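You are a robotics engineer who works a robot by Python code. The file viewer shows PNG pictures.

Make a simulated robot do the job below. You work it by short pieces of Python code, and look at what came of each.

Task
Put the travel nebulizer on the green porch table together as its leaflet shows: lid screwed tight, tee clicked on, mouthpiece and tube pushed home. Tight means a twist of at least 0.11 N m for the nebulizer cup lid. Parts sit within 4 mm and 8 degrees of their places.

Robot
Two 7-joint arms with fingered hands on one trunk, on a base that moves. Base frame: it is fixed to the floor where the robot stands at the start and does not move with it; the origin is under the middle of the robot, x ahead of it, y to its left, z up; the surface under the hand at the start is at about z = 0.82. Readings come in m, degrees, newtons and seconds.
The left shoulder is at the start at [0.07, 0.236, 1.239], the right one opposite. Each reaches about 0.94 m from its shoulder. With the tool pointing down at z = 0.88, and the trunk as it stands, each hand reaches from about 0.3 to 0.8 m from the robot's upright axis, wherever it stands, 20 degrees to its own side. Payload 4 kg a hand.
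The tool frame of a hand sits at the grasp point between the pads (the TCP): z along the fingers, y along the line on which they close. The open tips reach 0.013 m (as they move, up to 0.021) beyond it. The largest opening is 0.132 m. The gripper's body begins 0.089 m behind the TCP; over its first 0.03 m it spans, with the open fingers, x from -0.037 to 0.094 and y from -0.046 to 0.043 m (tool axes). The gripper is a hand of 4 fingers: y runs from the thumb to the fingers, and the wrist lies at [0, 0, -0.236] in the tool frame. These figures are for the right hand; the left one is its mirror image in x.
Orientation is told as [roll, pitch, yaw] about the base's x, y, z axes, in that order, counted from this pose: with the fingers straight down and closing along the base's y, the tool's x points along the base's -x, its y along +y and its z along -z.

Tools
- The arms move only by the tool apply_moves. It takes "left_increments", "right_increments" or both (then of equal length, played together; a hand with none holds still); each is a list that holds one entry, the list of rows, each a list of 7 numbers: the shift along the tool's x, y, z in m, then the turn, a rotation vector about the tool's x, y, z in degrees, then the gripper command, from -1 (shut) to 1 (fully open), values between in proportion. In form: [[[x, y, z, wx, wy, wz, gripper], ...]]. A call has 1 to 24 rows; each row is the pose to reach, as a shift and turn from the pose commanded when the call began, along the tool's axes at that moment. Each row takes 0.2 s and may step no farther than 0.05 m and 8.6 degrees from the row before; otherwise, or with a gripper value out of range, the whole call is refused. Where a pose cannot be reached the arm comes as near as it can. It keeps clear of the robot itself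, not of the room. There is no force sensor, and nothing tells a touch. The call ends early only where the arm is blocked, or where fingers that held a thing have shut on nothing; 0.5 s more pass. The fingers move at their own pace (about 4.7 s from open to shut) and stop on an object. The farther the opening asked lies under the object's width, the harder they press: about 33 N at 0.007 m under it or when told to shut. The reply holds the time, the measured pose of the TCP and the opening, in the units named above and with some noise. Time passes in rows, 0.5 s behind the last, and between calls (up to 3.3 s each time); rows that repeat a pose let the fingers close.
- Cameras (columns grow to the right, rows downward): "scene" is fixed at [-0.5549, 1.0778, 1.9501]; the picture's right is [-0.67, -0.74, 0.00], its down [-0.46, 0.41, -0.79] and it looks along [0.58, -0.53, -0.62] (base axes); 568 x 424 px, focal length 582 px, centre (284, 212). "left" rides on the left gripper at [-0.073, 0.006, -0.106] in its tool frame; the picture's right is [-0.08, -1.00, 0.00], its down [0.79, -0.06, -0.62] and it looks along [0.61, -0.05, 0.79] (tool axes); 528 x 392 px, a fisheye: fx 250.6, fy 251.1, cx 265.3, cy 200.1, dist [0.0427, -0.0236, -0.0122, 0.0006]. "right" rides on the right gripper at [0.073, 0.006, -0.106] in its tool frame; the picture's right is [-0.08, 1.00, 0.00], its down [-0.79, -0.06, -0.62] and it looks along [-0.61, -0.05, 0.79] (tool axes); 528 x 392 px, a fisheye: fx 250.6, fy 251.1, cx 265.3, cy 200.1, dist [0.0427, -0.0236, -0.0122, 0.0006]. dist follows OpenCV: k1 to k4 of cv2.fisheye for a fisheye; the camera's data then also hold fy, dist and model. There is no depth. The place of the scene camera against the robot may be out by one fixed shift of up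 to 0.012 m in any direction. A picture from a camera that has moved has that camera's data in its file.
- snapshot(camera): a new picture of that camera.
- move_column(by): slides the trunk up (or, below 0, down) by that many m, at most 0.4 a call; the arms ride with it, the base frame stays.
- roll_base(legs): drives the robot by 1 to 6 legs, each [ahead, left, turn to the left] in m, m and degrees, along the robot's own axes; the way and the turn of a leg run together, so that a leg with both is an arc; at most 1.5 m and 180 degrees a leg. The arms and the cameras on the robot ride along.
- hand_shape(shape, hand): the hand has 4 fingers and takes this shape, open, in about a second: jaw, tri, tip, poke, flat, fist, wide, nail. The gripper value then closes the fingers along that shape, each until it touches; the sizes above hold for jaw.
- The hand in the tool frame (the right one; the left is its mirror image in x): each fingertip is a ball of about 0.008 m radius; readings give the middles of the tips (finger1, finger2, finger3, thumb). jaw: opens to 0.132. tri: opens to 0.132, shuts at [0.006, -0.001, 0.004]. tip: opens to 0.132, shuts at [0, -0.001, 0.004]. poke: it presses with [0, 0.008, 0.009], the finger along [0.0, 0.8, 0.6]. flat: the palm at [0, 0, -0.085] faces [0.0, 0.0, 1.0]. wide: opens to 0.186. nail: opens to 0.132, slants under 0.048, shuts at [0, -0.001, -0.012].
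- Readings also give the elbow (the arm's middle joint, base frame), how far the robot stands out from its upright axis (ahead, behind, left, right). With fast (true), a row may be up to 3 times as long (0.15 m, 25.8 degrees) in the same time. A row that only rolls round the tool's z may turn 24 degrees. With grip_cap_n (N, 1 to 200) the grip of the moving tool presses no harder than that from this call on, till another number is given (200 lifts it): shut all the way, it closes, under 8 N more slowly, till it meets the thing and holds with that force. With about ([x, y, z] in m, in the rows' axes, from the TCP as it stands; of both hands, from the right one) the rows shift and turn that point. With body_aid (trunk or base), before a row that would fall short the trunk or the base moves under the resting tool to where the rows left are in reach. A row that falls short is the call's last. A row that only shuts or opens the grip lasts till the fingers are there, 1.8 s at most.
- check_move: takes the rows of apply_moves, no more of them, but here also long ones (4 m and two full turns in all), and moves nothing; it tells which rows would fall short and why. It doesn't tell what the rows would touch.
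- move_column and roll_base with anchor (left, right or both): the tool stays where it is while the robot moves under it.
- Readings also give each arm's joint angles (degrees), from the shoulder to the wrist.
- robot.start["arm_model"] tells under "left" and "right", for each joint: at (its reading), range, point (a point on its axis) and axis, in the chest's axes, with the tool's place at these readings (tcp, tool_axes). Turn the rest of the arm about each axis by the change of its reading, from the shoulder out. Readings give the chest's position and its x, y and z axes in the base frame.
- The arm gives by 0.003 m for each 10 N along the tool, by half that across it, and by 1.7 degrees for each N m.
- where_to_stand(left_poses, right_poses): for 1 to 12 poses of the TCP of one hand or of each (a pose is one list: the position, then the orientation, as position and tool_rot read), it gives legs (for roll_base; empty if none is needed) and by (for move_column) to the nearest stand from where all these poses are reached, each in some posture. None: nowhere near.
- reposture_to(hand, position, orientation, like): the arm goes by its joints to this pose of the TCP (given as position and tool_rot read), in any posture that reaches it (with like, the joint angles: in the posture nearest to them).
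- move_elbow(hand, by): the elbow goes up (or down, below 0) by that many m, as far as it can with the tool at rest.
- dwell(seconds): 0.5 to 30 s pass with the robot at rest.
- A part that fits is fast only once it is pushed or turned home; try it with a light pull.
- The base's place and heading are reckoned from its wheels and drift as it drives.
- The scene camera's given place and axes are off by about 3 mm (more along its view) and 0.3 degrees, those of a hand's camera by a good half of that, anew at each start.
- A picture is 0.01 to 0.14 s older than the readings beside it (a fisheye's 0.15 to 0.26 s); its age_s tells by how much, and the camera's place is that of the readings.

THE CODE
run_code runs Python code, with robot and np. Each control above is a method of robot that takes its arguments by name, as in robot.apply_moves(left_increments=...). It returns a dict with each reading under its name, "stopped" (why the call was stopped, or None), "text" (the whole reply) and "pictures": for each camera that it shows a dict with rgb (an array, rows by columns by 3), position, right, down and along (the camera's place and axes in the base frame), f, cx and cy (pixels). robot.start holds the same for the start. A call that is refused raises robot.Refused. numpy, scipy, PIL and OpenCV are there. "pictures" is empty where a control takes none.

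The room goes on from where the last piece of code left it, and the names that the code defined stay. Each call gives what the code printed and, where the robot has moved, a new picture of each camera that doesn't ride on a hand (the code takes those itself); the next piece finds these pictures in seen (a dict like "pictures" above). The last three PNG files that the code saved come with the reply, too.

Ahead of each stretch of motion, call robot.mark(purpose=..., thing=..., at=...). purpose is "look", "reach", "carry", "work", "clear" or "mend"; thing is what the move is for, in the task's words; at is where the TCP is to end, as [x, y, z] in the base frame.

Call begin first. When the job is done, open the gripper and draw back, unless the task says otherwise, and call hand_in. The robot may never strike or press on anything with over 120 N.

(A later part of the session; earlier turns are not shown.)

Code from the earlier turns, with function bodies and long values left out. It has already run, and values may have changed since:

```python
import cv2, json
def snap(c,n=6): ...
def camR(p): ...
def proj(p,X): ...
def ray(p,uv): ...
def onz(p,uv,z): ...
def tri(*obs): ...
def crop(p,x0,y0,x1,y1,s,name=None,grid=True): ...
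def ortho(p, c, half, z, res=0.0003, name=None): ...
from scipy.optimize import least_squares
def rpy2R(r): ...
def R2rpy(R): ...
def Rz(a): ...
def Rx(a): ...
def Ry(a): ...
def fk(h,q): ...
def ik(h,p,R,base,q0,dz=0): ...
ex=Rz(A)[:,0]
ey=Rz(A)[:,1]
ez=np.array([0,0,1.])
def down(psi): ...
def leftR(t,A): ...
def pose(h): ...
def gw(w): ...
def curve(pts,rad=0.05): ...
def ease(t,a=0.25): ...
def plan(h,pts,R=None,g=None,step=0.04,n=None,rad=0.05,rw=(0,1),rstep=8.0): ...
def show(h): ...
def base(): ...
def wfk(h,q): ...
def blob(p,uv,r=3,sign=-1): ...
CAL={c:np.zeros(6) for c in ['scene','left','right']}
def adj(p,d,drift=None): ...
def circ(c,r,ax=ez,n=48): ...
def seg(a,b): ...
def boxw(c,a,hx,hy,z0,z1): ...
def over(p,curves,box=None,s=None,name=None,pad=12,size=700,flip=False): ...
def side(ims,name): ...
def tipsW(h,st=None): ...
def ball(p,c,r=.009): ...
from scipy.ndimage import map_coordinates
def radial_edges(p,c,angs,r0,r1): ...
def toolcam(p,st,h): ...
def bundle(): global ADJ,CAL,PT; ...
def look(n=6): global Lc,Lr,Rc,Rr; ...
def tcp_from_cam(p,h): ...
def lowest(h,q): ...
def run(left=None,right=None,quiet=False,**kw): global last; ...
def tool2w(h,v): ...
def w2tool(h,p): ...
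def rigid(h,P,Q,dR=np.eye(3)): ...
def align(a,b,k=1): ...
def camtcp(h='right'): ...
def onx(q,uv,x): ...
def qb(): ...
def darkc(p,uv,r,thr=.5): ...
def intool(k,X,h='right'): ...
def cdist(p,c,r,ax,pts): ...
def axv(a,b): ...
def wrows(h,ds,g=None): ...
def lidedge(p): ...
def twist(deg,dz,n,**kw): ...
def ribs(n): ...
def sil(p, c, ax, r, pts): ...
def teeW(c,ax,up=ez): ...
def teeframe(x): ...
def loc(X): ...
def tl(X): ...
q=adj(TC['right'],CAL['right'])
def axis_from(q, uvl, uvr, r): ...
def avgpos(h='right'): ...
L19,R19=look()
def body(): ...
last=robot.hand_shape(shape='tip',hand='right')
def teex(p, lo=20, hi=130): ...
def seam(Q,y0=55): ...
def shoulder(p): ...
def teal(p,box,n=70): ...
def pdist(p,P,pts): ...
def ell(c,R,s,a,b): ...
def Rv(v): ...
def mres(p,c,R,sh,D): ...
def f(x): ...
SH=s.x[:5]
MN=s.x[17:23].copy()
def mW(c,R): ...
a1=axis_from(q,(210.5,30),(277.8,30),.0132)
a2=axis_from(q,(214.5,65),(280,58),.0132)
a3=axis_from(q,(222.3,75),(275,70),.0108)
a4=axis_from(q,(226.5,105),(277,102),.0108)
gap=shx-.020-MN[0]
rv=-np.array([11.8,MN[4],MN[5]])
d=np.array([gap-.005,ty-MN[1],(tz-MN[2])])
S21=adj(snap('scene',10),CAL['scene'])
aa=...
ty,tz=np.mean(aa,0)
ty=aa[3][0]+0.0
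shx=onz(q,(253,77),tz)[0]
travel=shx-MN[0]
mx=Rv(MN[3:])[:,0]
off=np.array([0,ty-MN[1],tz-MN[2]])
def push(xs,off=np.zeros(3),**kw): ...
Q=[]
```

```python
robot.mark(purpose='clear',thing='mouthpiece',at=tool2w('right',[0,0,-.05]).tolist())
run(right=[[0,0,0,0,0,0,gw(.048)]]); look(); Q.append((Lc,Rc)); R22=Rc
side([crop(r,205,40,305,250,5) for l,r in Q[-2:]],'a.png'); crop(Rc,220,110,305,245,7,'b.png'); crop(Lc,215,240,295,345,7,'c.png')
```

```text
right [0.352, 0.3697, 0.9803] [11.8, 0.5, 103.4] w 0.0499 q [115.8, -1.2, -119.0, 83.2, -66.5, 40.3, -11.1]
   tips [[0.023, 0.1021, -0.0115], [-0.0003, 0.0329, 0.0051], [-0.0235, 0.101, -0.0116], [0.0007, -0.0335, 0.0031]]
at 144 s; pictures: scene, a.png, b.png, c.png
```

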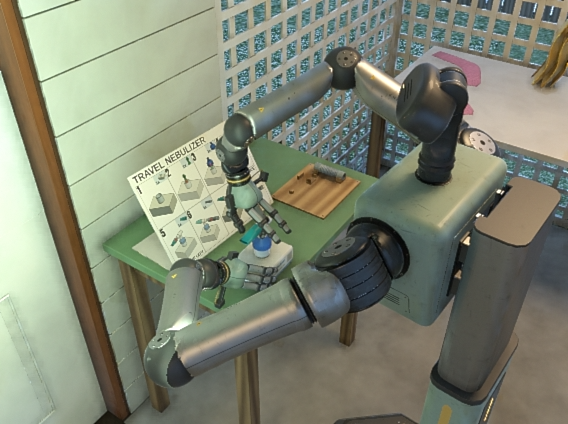

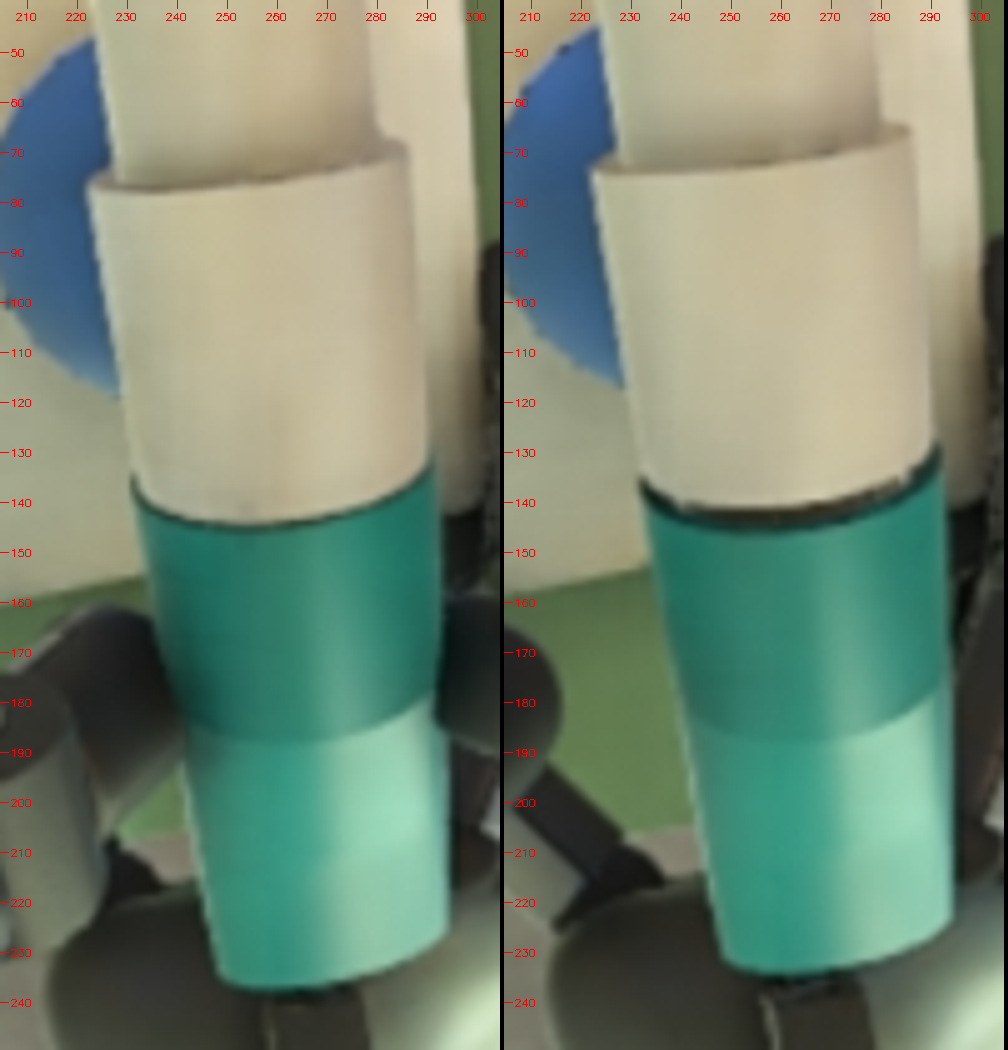

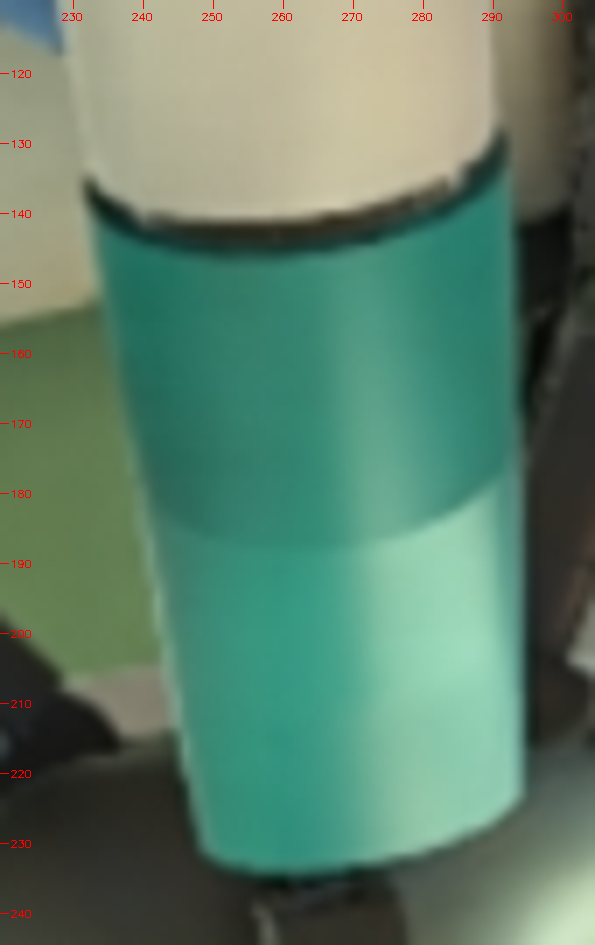

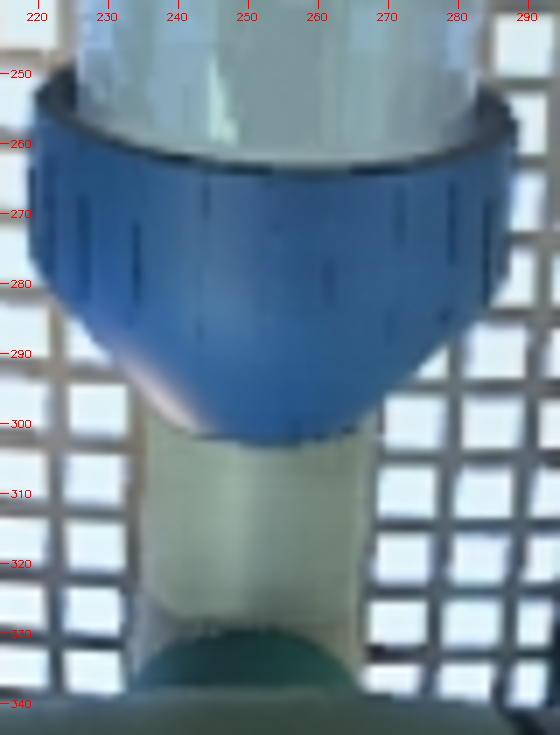

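```python
qa=[118.4, 2.3, -116.0, 96.0, -62.1, 25.5, -1.2]; qb_=[118.4, 3.4, -116.0, 96.8, -61.8, 25.2, -1.7]
print('joint motion in the firm press',(wfk('right',qb_)[0]-wfk('right',qa)[0])@np.array([ex,ey,ez]).T)
robot.mark(purpose='mend',thing='mouthpiece',at=tool2w('right',mx*.002).tolist())
run(right=[[0,0,0,0,0,0,-1]]*8,grip_cap_n=28)
if last['right_gripper_width']>.027: run(right=[[0,0,0,0,0,0,-1]]*2)
assert last['right_gripper_width']<.027
Q=[]; look(); Q.append((Lc,Rc))
push([-.004,-.010,-.017,-.024,-.028])
side([crop(Q[0][1],205,40,305,250,5),crop(Rc,200,15,310,245,6)],'a.png'); crop(Rc,220,110,305,245,7,'b.png')
```

```text
joint motion in the firm press [-0.     -0.0043  0.0004]
right [0.352, 0.3696, 0.9799] [11.8, 0.5, 103.4] w 0.0255 q [115.8, -1.2, -119.0, 83.2, -66.5, 40.3, -11.1]
   tips [[0.0227, 0.0786, 0.0026], [0.0011, 0.0207, 0.0038], [-0.0228, 0.078, 0.0028], [0.0006, -0.0178, 0.002]]
right [0.3456, 0.3953, 0.9796] [11.8, 0.5, 103.4] w 0.0254 q [115.9, -5.4, -119.5, 79.9, -65.4, 42.2, -9.7]
   tips [[0.0227, 0.0786, 0.0026], [0.0011, 0.0207, 0.0038], [-0.0228, 0.078, 0.0028], [0.0006, -0.0178, 0.002]]
at 148 s; pictures: scene, a.png, b.png
```

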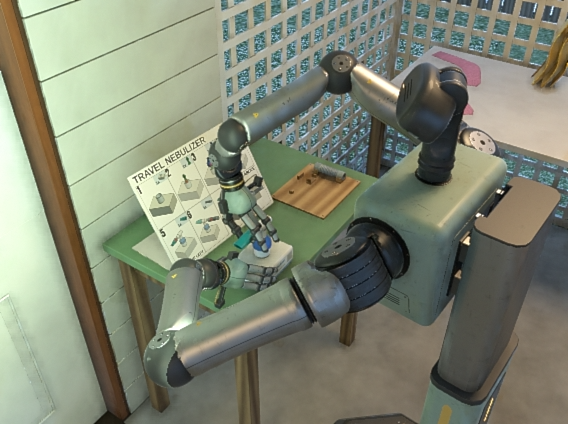

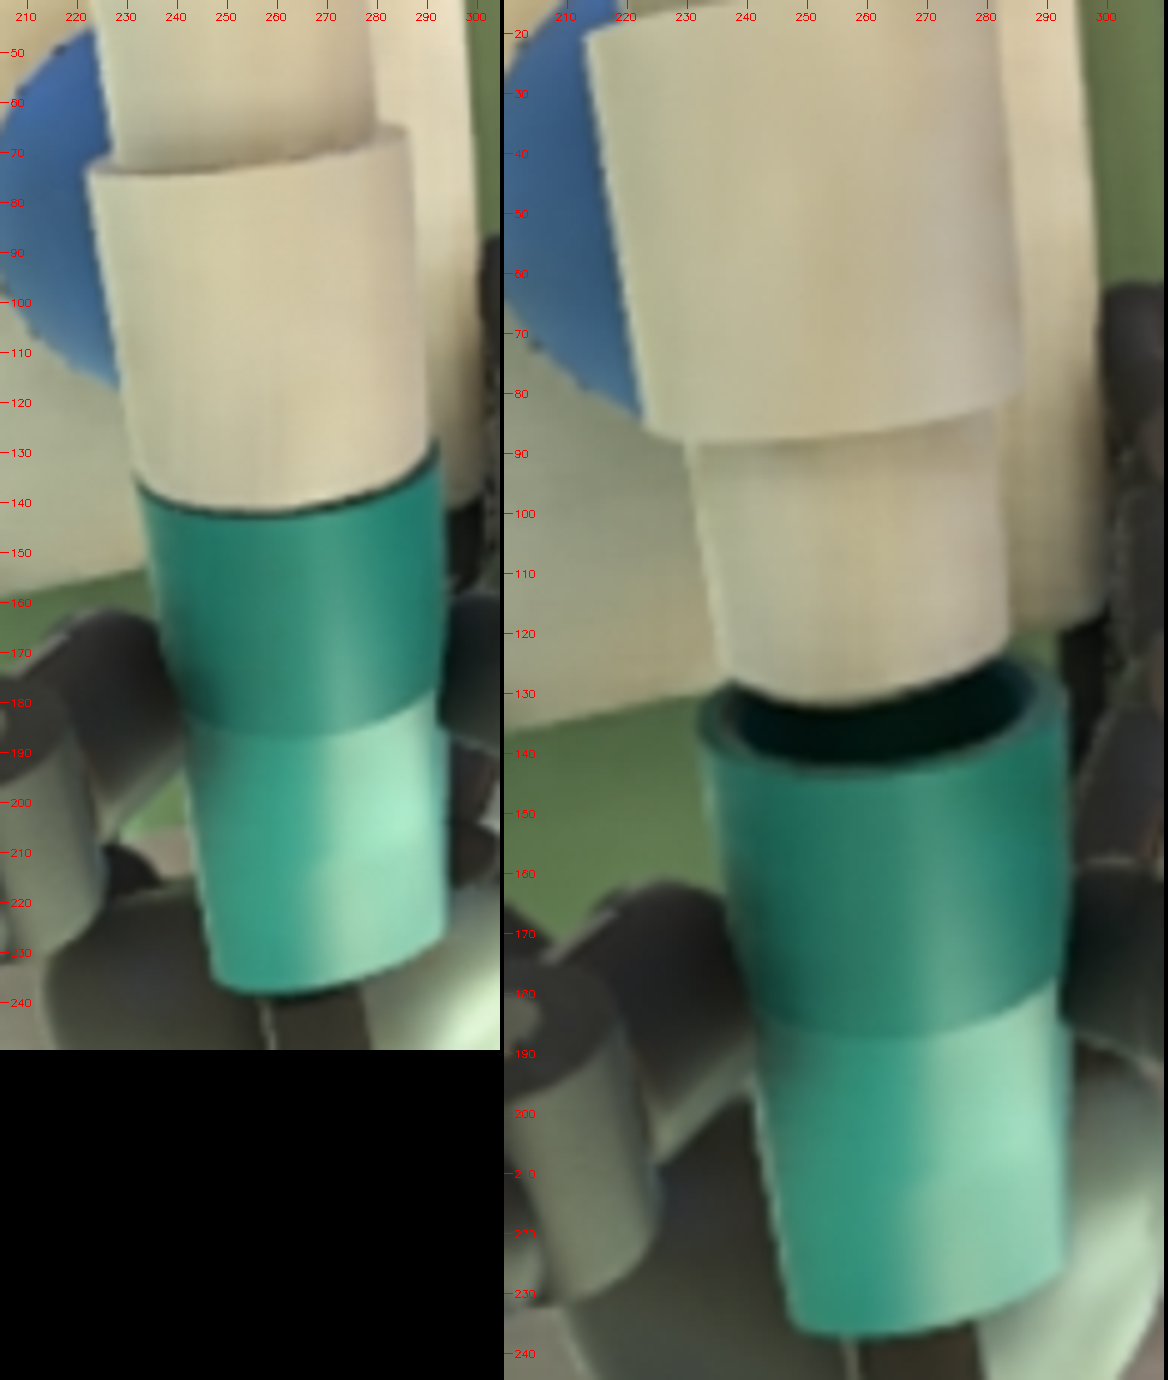

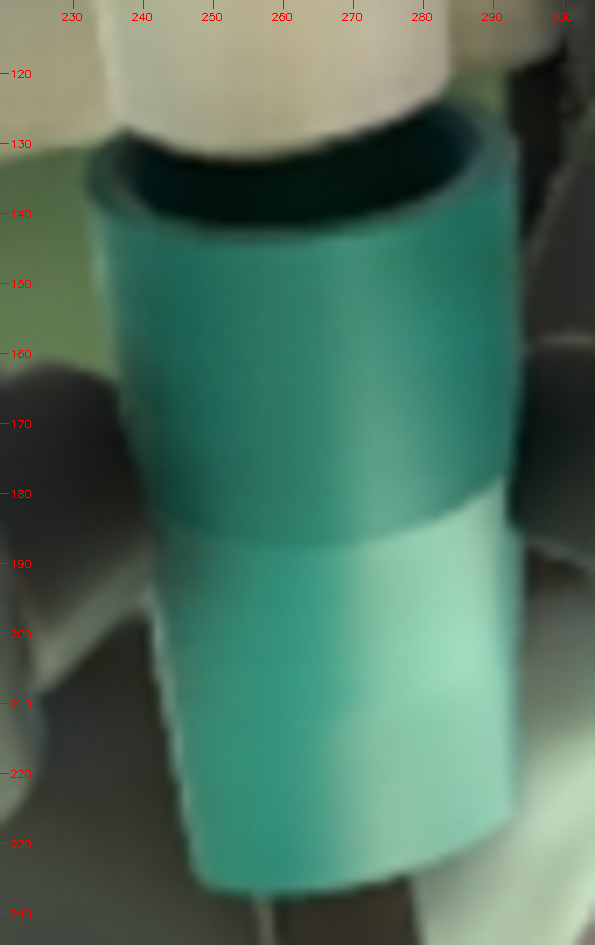

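```python
Ra=Rc; look(); R23=Rc
side([crop(Ra,200,0,310,245,5),crop(Rc,200,0,310,245,5)],'a.png'); side([crop(Rc,220,110,305,245,7),crop(Rc,200,10,300,135,7)],'b.png')
```

```text
at 148 s; pictures: a.png, b.png
```

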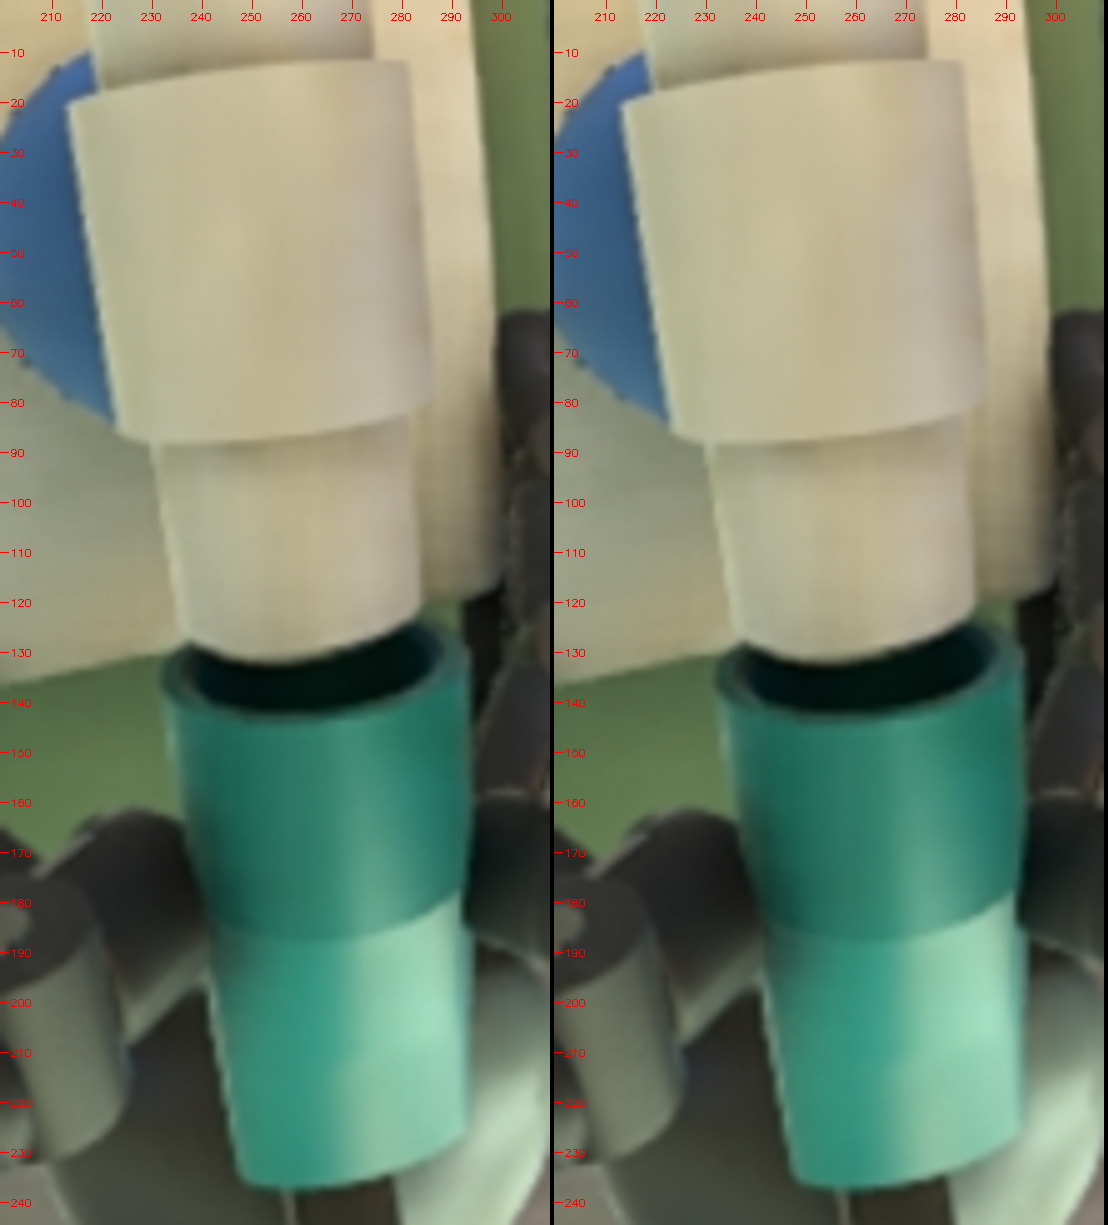

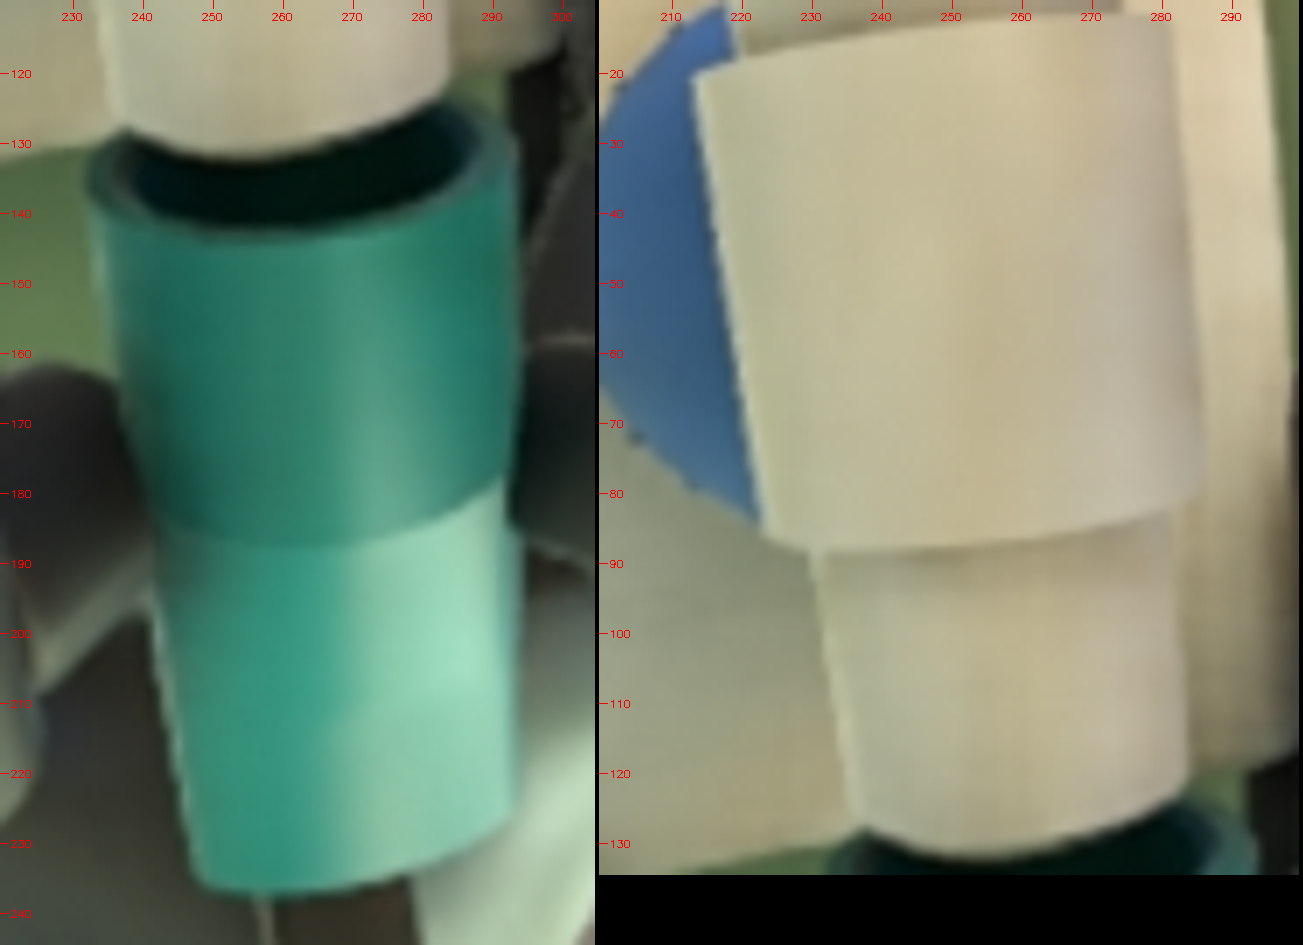

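```python
print(last['time_s'],Rr['age_s']); La=Lc
last=robot.dwell(seconds=0.5); show('right'); body(); look(); print(last['time_s'],Rr['age_s'])
side([crop(Ra,200,0,310,245,5),crop(Rc,200,0,310,245,5)],'a.png'); side([crop(l,120,90,420,345,3) for l in (L19,Lc)],'c.png')
```

```text
148.4 0.236
right [0.3454, 0.3961, 0.9803] [11.8, 0.5, 103.4] w 0.0254 q [115.9, -5.5, -119.4, 79.8, -65.5, 42.2, -9.6]
   tips [[0.0227, 0.0786, 0.0026], [0.0011, 0.0207, 0.0038], [-0.0228, 0.078, 0.0028], [0.0006, -0.0178, 0.002]]
    [-0.1302, 0.2597, 9.4] [-0.1254, 0.2629, 1.239] [0.9866, 0.1633, -0.0039] [0.0036, 0.0016, 1.0] L [0.3479, 0.3786, 0.8568] [-0.3, 55.3, 104.1]
148.9 0.213
at 149 s; pictures: scene, a.png, c.png
```

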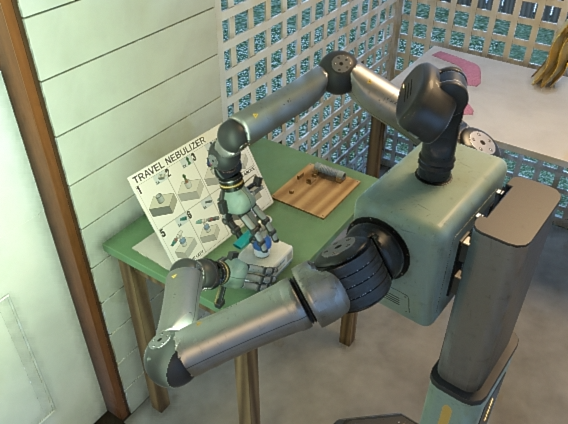

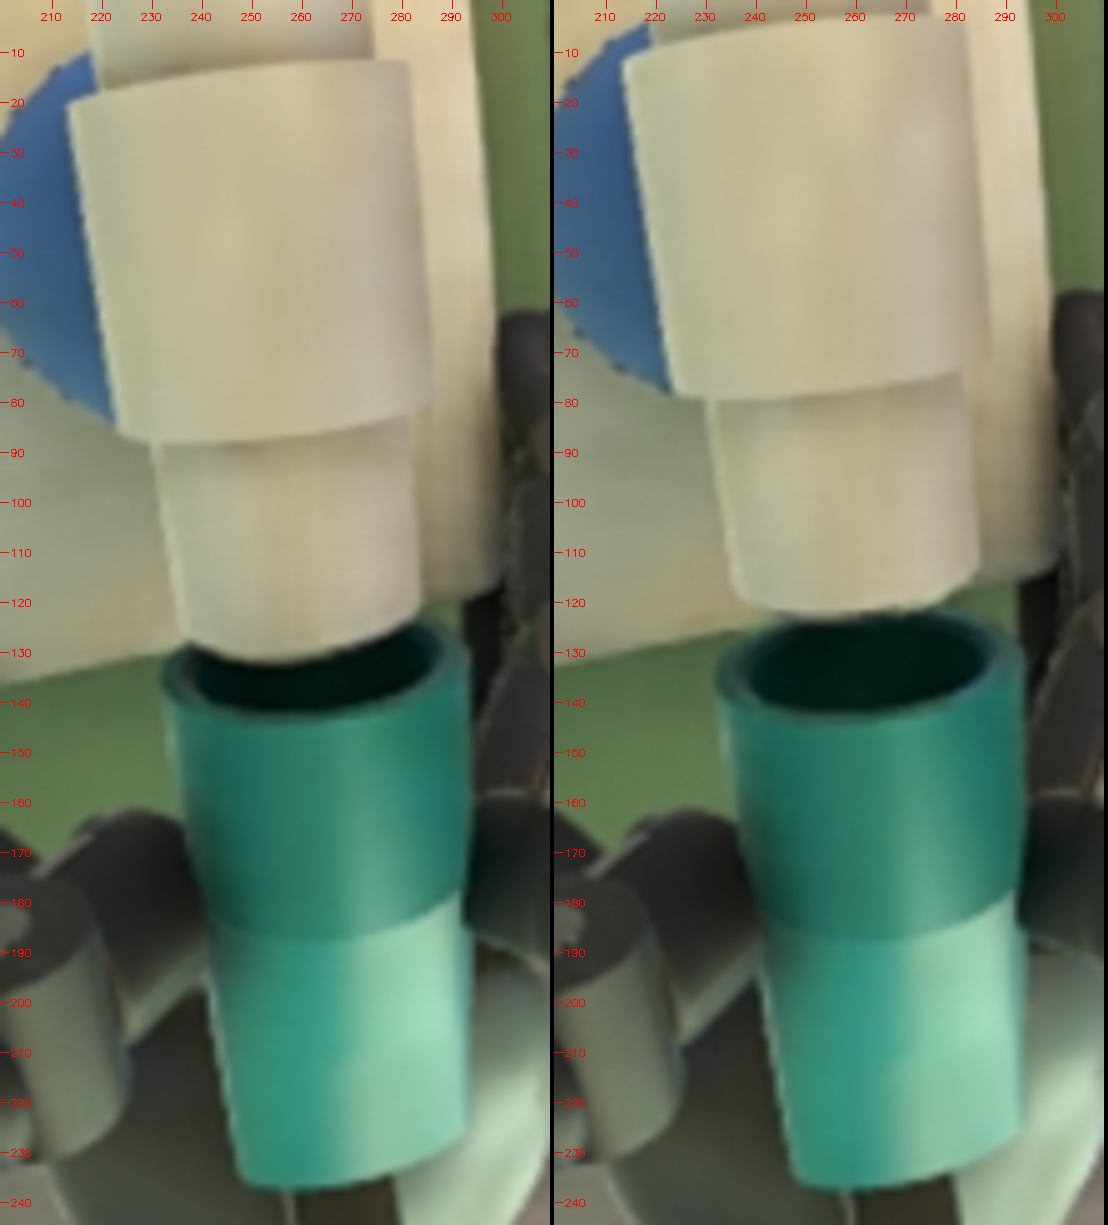

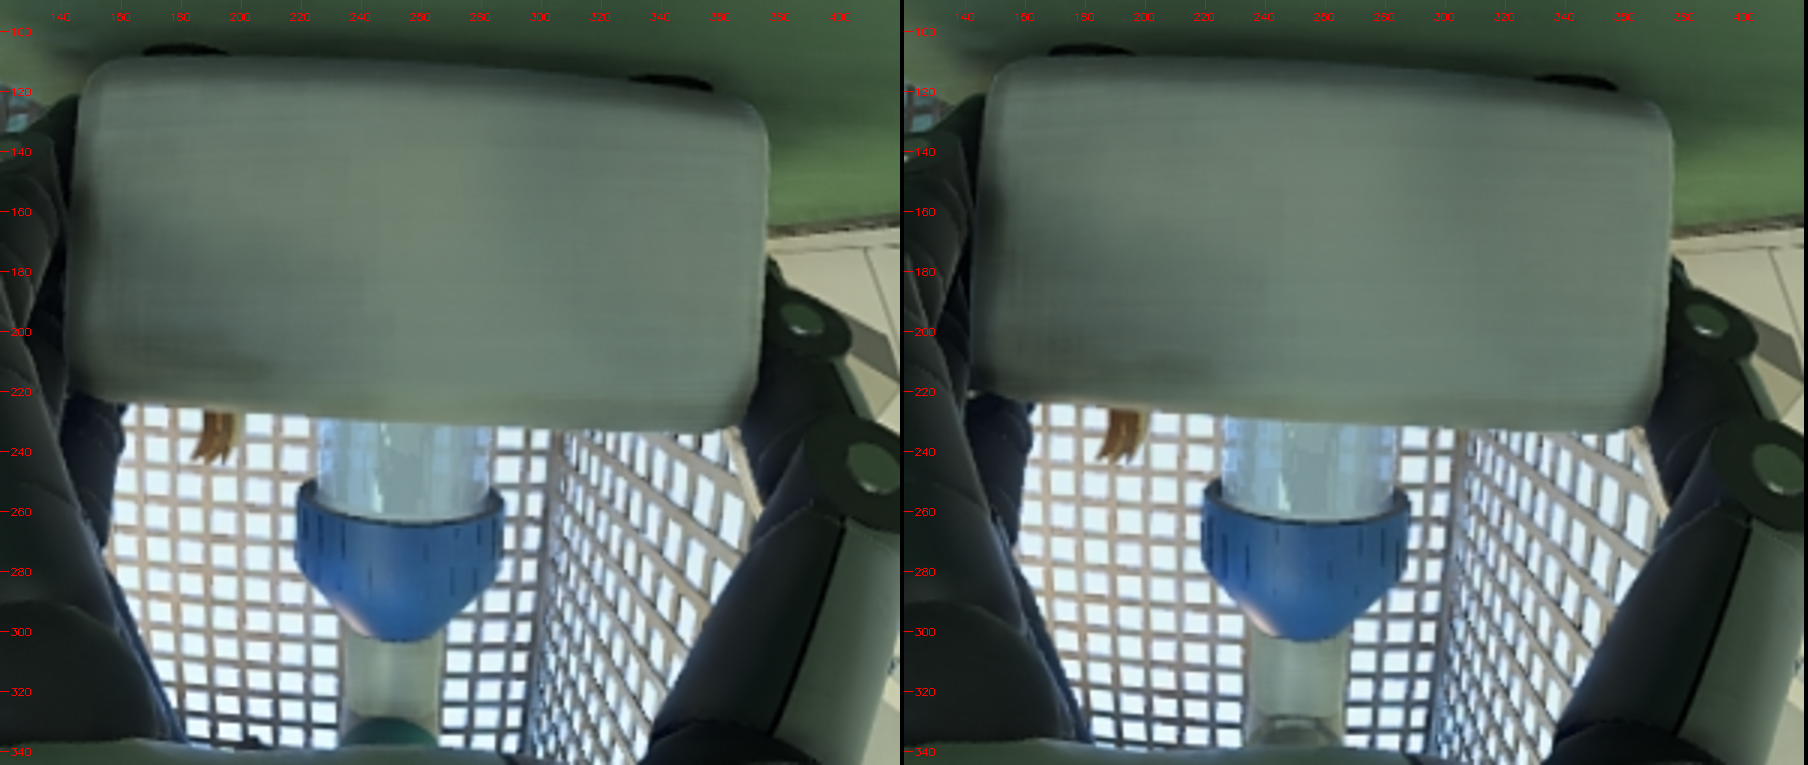

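```python
Dn=dict(face=[(231.8,135),(293.5,131),(284,124),(257,144.3),(280,141),(240,142.3)],side=[(233.3,148),(235.7,161),(294,145),(294.3,158)],step=[(248,185.5),(262,187.5),(278,185.3),(287,181)],end=[(246.9,232.5),(250,236.3),(258,237.5),(270,236.7),(282,233.5),(290,229.5),(293.6,224.5)])
s=least_squares(lambda x:mres(q,x[:3],Rv(x[3:]),SH,Dn),MN,x_scale=[.001]*3+[1]*3); print(s.x,s.fun.std()); MN=s.x.copy()
def vedges(p,rows,guess,w=4):
    # strongest colour edge near guess(row) on each row
    a=cv2.GaussianBlur(p['rgb'].astype(np.float32),(0,0),.6); out=[]
    for r in rows:
        xs=np.arange(guess(r)-w,guess(r)+w,.1); v=np.stack([np.mean([map_coordinates(a[...,c],[np.full_like(xs,r+k),xs+k*(guess(r+1)-guess(r))],order=3) for k in (-1,0,1)],0) for c in range(3)],1)
        out.append((xs[np.linalg.norm(np.gradient(v,axis=0),axis=1).argmax()],r))
    return out
side([crop(Rc,200,0,300,130,8)],'a.png')
```

```text
[ 0.024   0.002   0.0042 13.4405 -1.2073  0.2258] 0.3441947222802542
at 149 s; pictures: a.png
```

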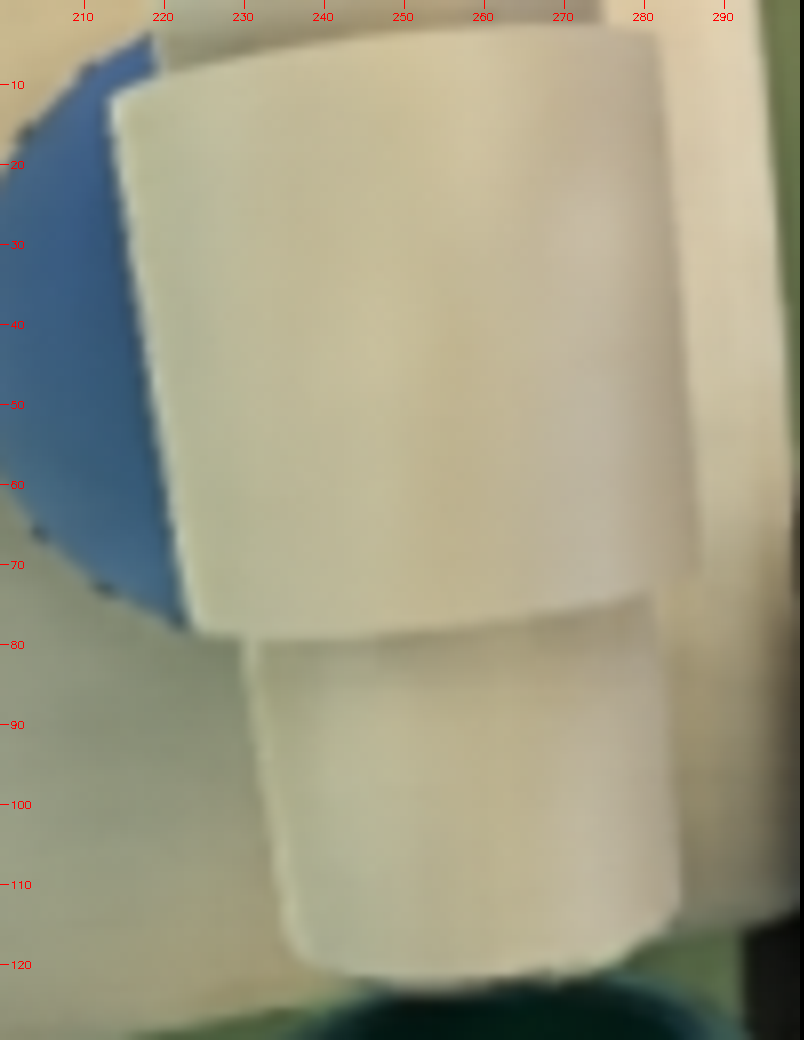

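```python
aa=np.array([axis_from(q,(214.2,20),(282.5,14),.0135),axis_from(q,(222,72),(287.2,66),.0135),axis_from(q,(230.2,85),(282.3,80),.01105),axis_from(q,(234.3,113),(284.7,108),.01105)]); print(aa)
ty=aa[3][0]+.0002; tz=aa[:,1].mean(); shx=onz(q,(255,74.5),tz)[0]; travel=shx-MN[0]; off=np.array([0,ty-MN[1],tz-MN[2]]); print(off,travel)
assert np.abs(off).max()<.002
mx=pose('right')[1].T@(-Rz(14.1)[:,1]); print(mx)
rv=np.array([-1.2,0.7,-1.1])
def settle():
    global last
    last=robot.dwell(seconds=0.5); look(); Q.append((Lc,Rc))
Q=[]
robot.mark(purpose='work',thing='mouthpiece',at=tool2w('right',mx*travel+off).tolist())
xs=[.002,.006,.011,.016,.021,travel-.002,travel+.001,travel+.004,travel+.007,travel+.009]
run(right=[[*map(float,mx*x+off),*map(float,rv),-1] for x in xs],about=MN[:3].tolist()); mx=Rv(rv).T@mx
settle(); show('right'); body()
side([crop(Rc,205,40,305,250,5),crop(Lc,120,90,420,345,3)],'a.png')
```

```text
[[0.0004 0.0045]
 [0.001  0.0034]
 [0.0012 0.0037]
 [0.0016 0.0022]]
[ 0.     -0.0002 -0.0008] 0.02690821518941227
[ 0.9999 -0.0137  0.006 ]
right [0.3518, 0.3651, 0.9815] [13.0, 0.5, 104.9] w 0.0256 q [116.6, -1.7, -120.8, 82.7, -65.7, 42.7, -13.1]
   tips [[0.0233, 0.0787, 0.0026], [0.0007, 0.0192, 0.0047], [-0.0228, 0.078, 0.0028], [0.0006, -0.0178, 0.002]]
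right [0.3519, 0.3648, 0.9815] [13.2, 0.6, 104.8] w 0.0256 q [116.6, -1.7, -120.9, 82.6, -65.7, 42.7, -13.1]
   tips [[0.0233, 0.0787, 0.0026], [0.0007, 0.0192, 0.0047], [-0.0228, 0.078, 0.0028], [0.0006, -0.0178, 0.002]]
    [-0.1302, 0.2597, 9.4] [-0.126, 0.2633, 1.2394] [0.9866, 0.1633, -0.0035] [0.0031, 0.0027, 1.0] L [0.3485, 0.3779, 0.8588] [-0.3, 55.1, 104.1]
at 152 s; pictures: scene, a.png
```

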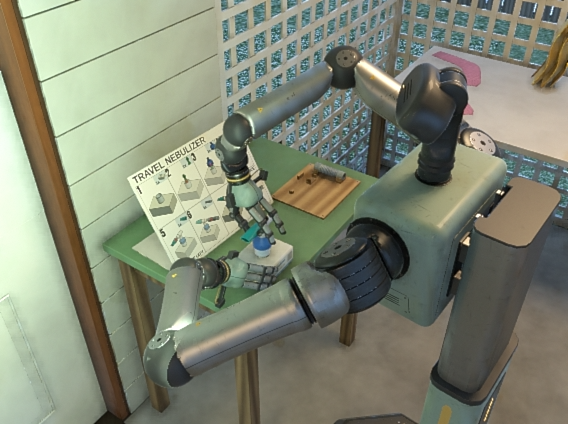

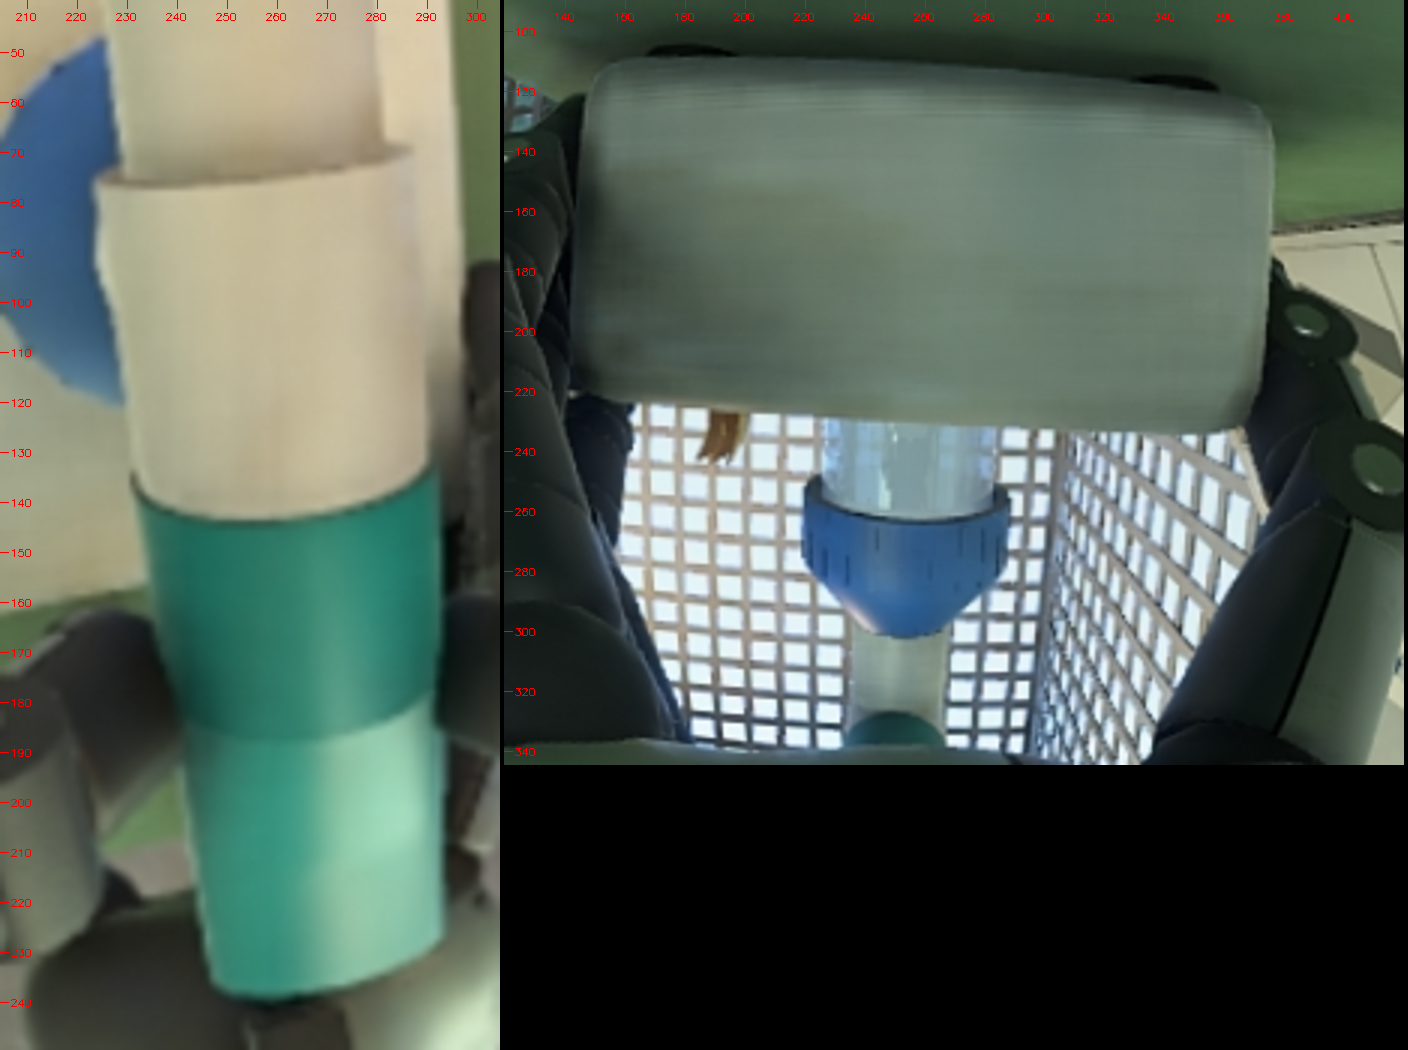

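```python
robot.mark(purpose='work',thing='mouthpiece',at=pose('right')[0].tolist())
run(left=wrows('left',[-ez*.002,-ez*.004]))
settle(); show('right'); body()
side([crop(r,205,40,305,250,5) for l,r in Q]+[crop(Lc,170,90,340,345,4)],'a.png')
```

```text
left [0.3485, 0.3769, 0.8564] [-0.3, 55.4, 104.0] w 0.1177 q [54.7, 51.6, -78.2, 105.5, -36.2, 11.2, -41.7]
   tips [[-0.0238, 0.0629, 0.0077], [0.0003, 0.0698, 0.0069], [0.0227, 0.0619, 0.0084], [0.0001, -0.0601, 0.0045]]
right [0.3518, 0.3657, 0.9805] [13.2, 0.6, 104.8] w 0.0253 q [116.5, -1.7, -120.9, 82.6, -65.7, 42.7, -13.1]
   tips [[0.0233, 0.0787, 0.0026], [0.0007, 0.0192, 0.0047], [-0.0228, 0.078, 0.0028], [0.0006, -0.0178, 0.002]]
    [-0.1302, 0.2596, 9.4] [-0.1259, 0.2632, 1.2394] [0.9866, 0.1632, -0.0036] [0.0032, 0.0027, 1.0] L [0.3491, 0.377, 0.8566] [-0.3, 55.4, 104.1]
at 153 s; pictures: scene, a.png
```

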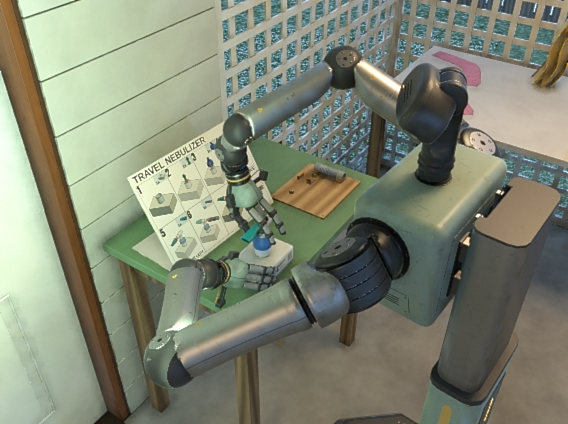

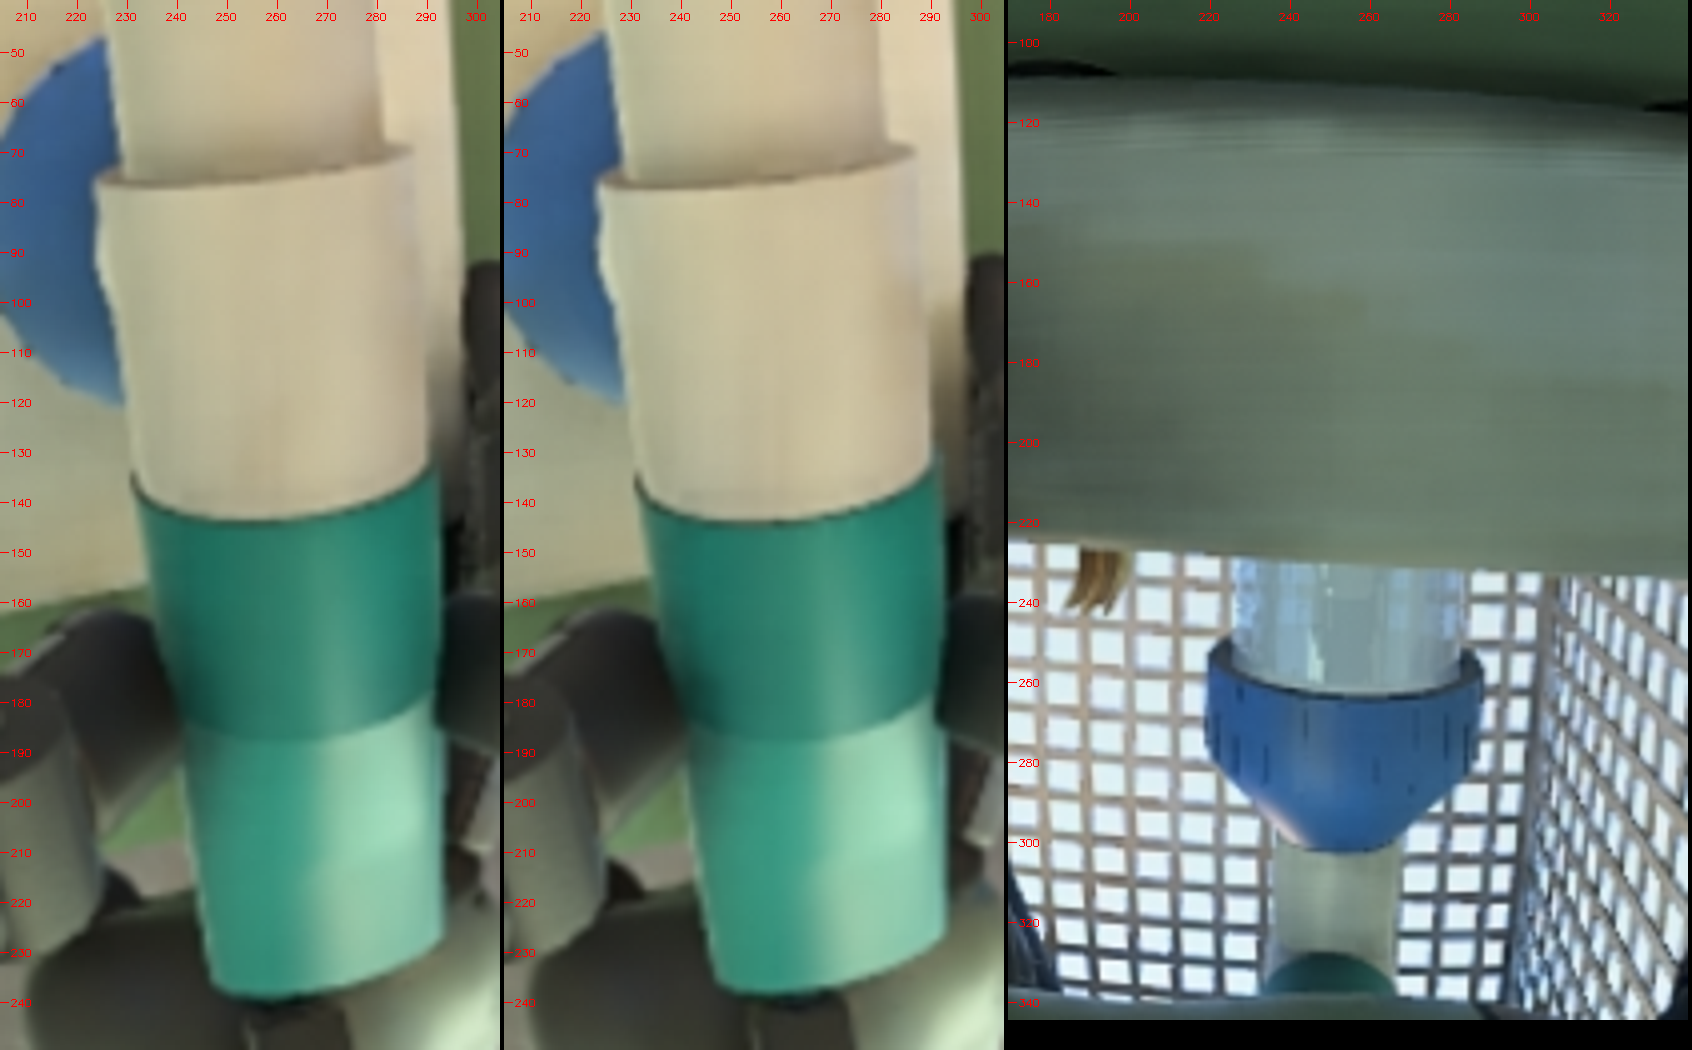

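```python
def push(xs,off=np.zeros(3),**kw): run(right=[[*map(float,mx*x+off),0,0,0,-1] for x in xs],quiet=True,**kw); settle(); show('right'); body()
push([-.003,-.006,-.0085])
side([crop(r,205,40,305,250,5) for l,r in Q[-2:]]+[crop(Lc,170,90,340,345,4)],'a.png')
```

```text
right [0.3522, 0.3681, 0.981] [13.3, 1.1, 104.6] w 0.0252 q [116.3, -3.0, -121.0, 81.4, -66.2, 43.1, -13.0]
   tips [[0.0233, 0.0787, 0.0026], [0.0007, 0.0192, 0.0047], [-0.0228, 0.078, 0.0028], [0.0006, -0.0178, 0.002]]
    [-0.1302, 0.2595, 9.4] [-0.1256, 0.2621, 1.24] [0.9866, 0.1631, -0.0036] [0.0035, 0.0007, 1.0] L [0.3491, 0.3769, 0.8566] [-0.3, 55.4, 104.1]
at 155 s; pictures: scene, a.png
```

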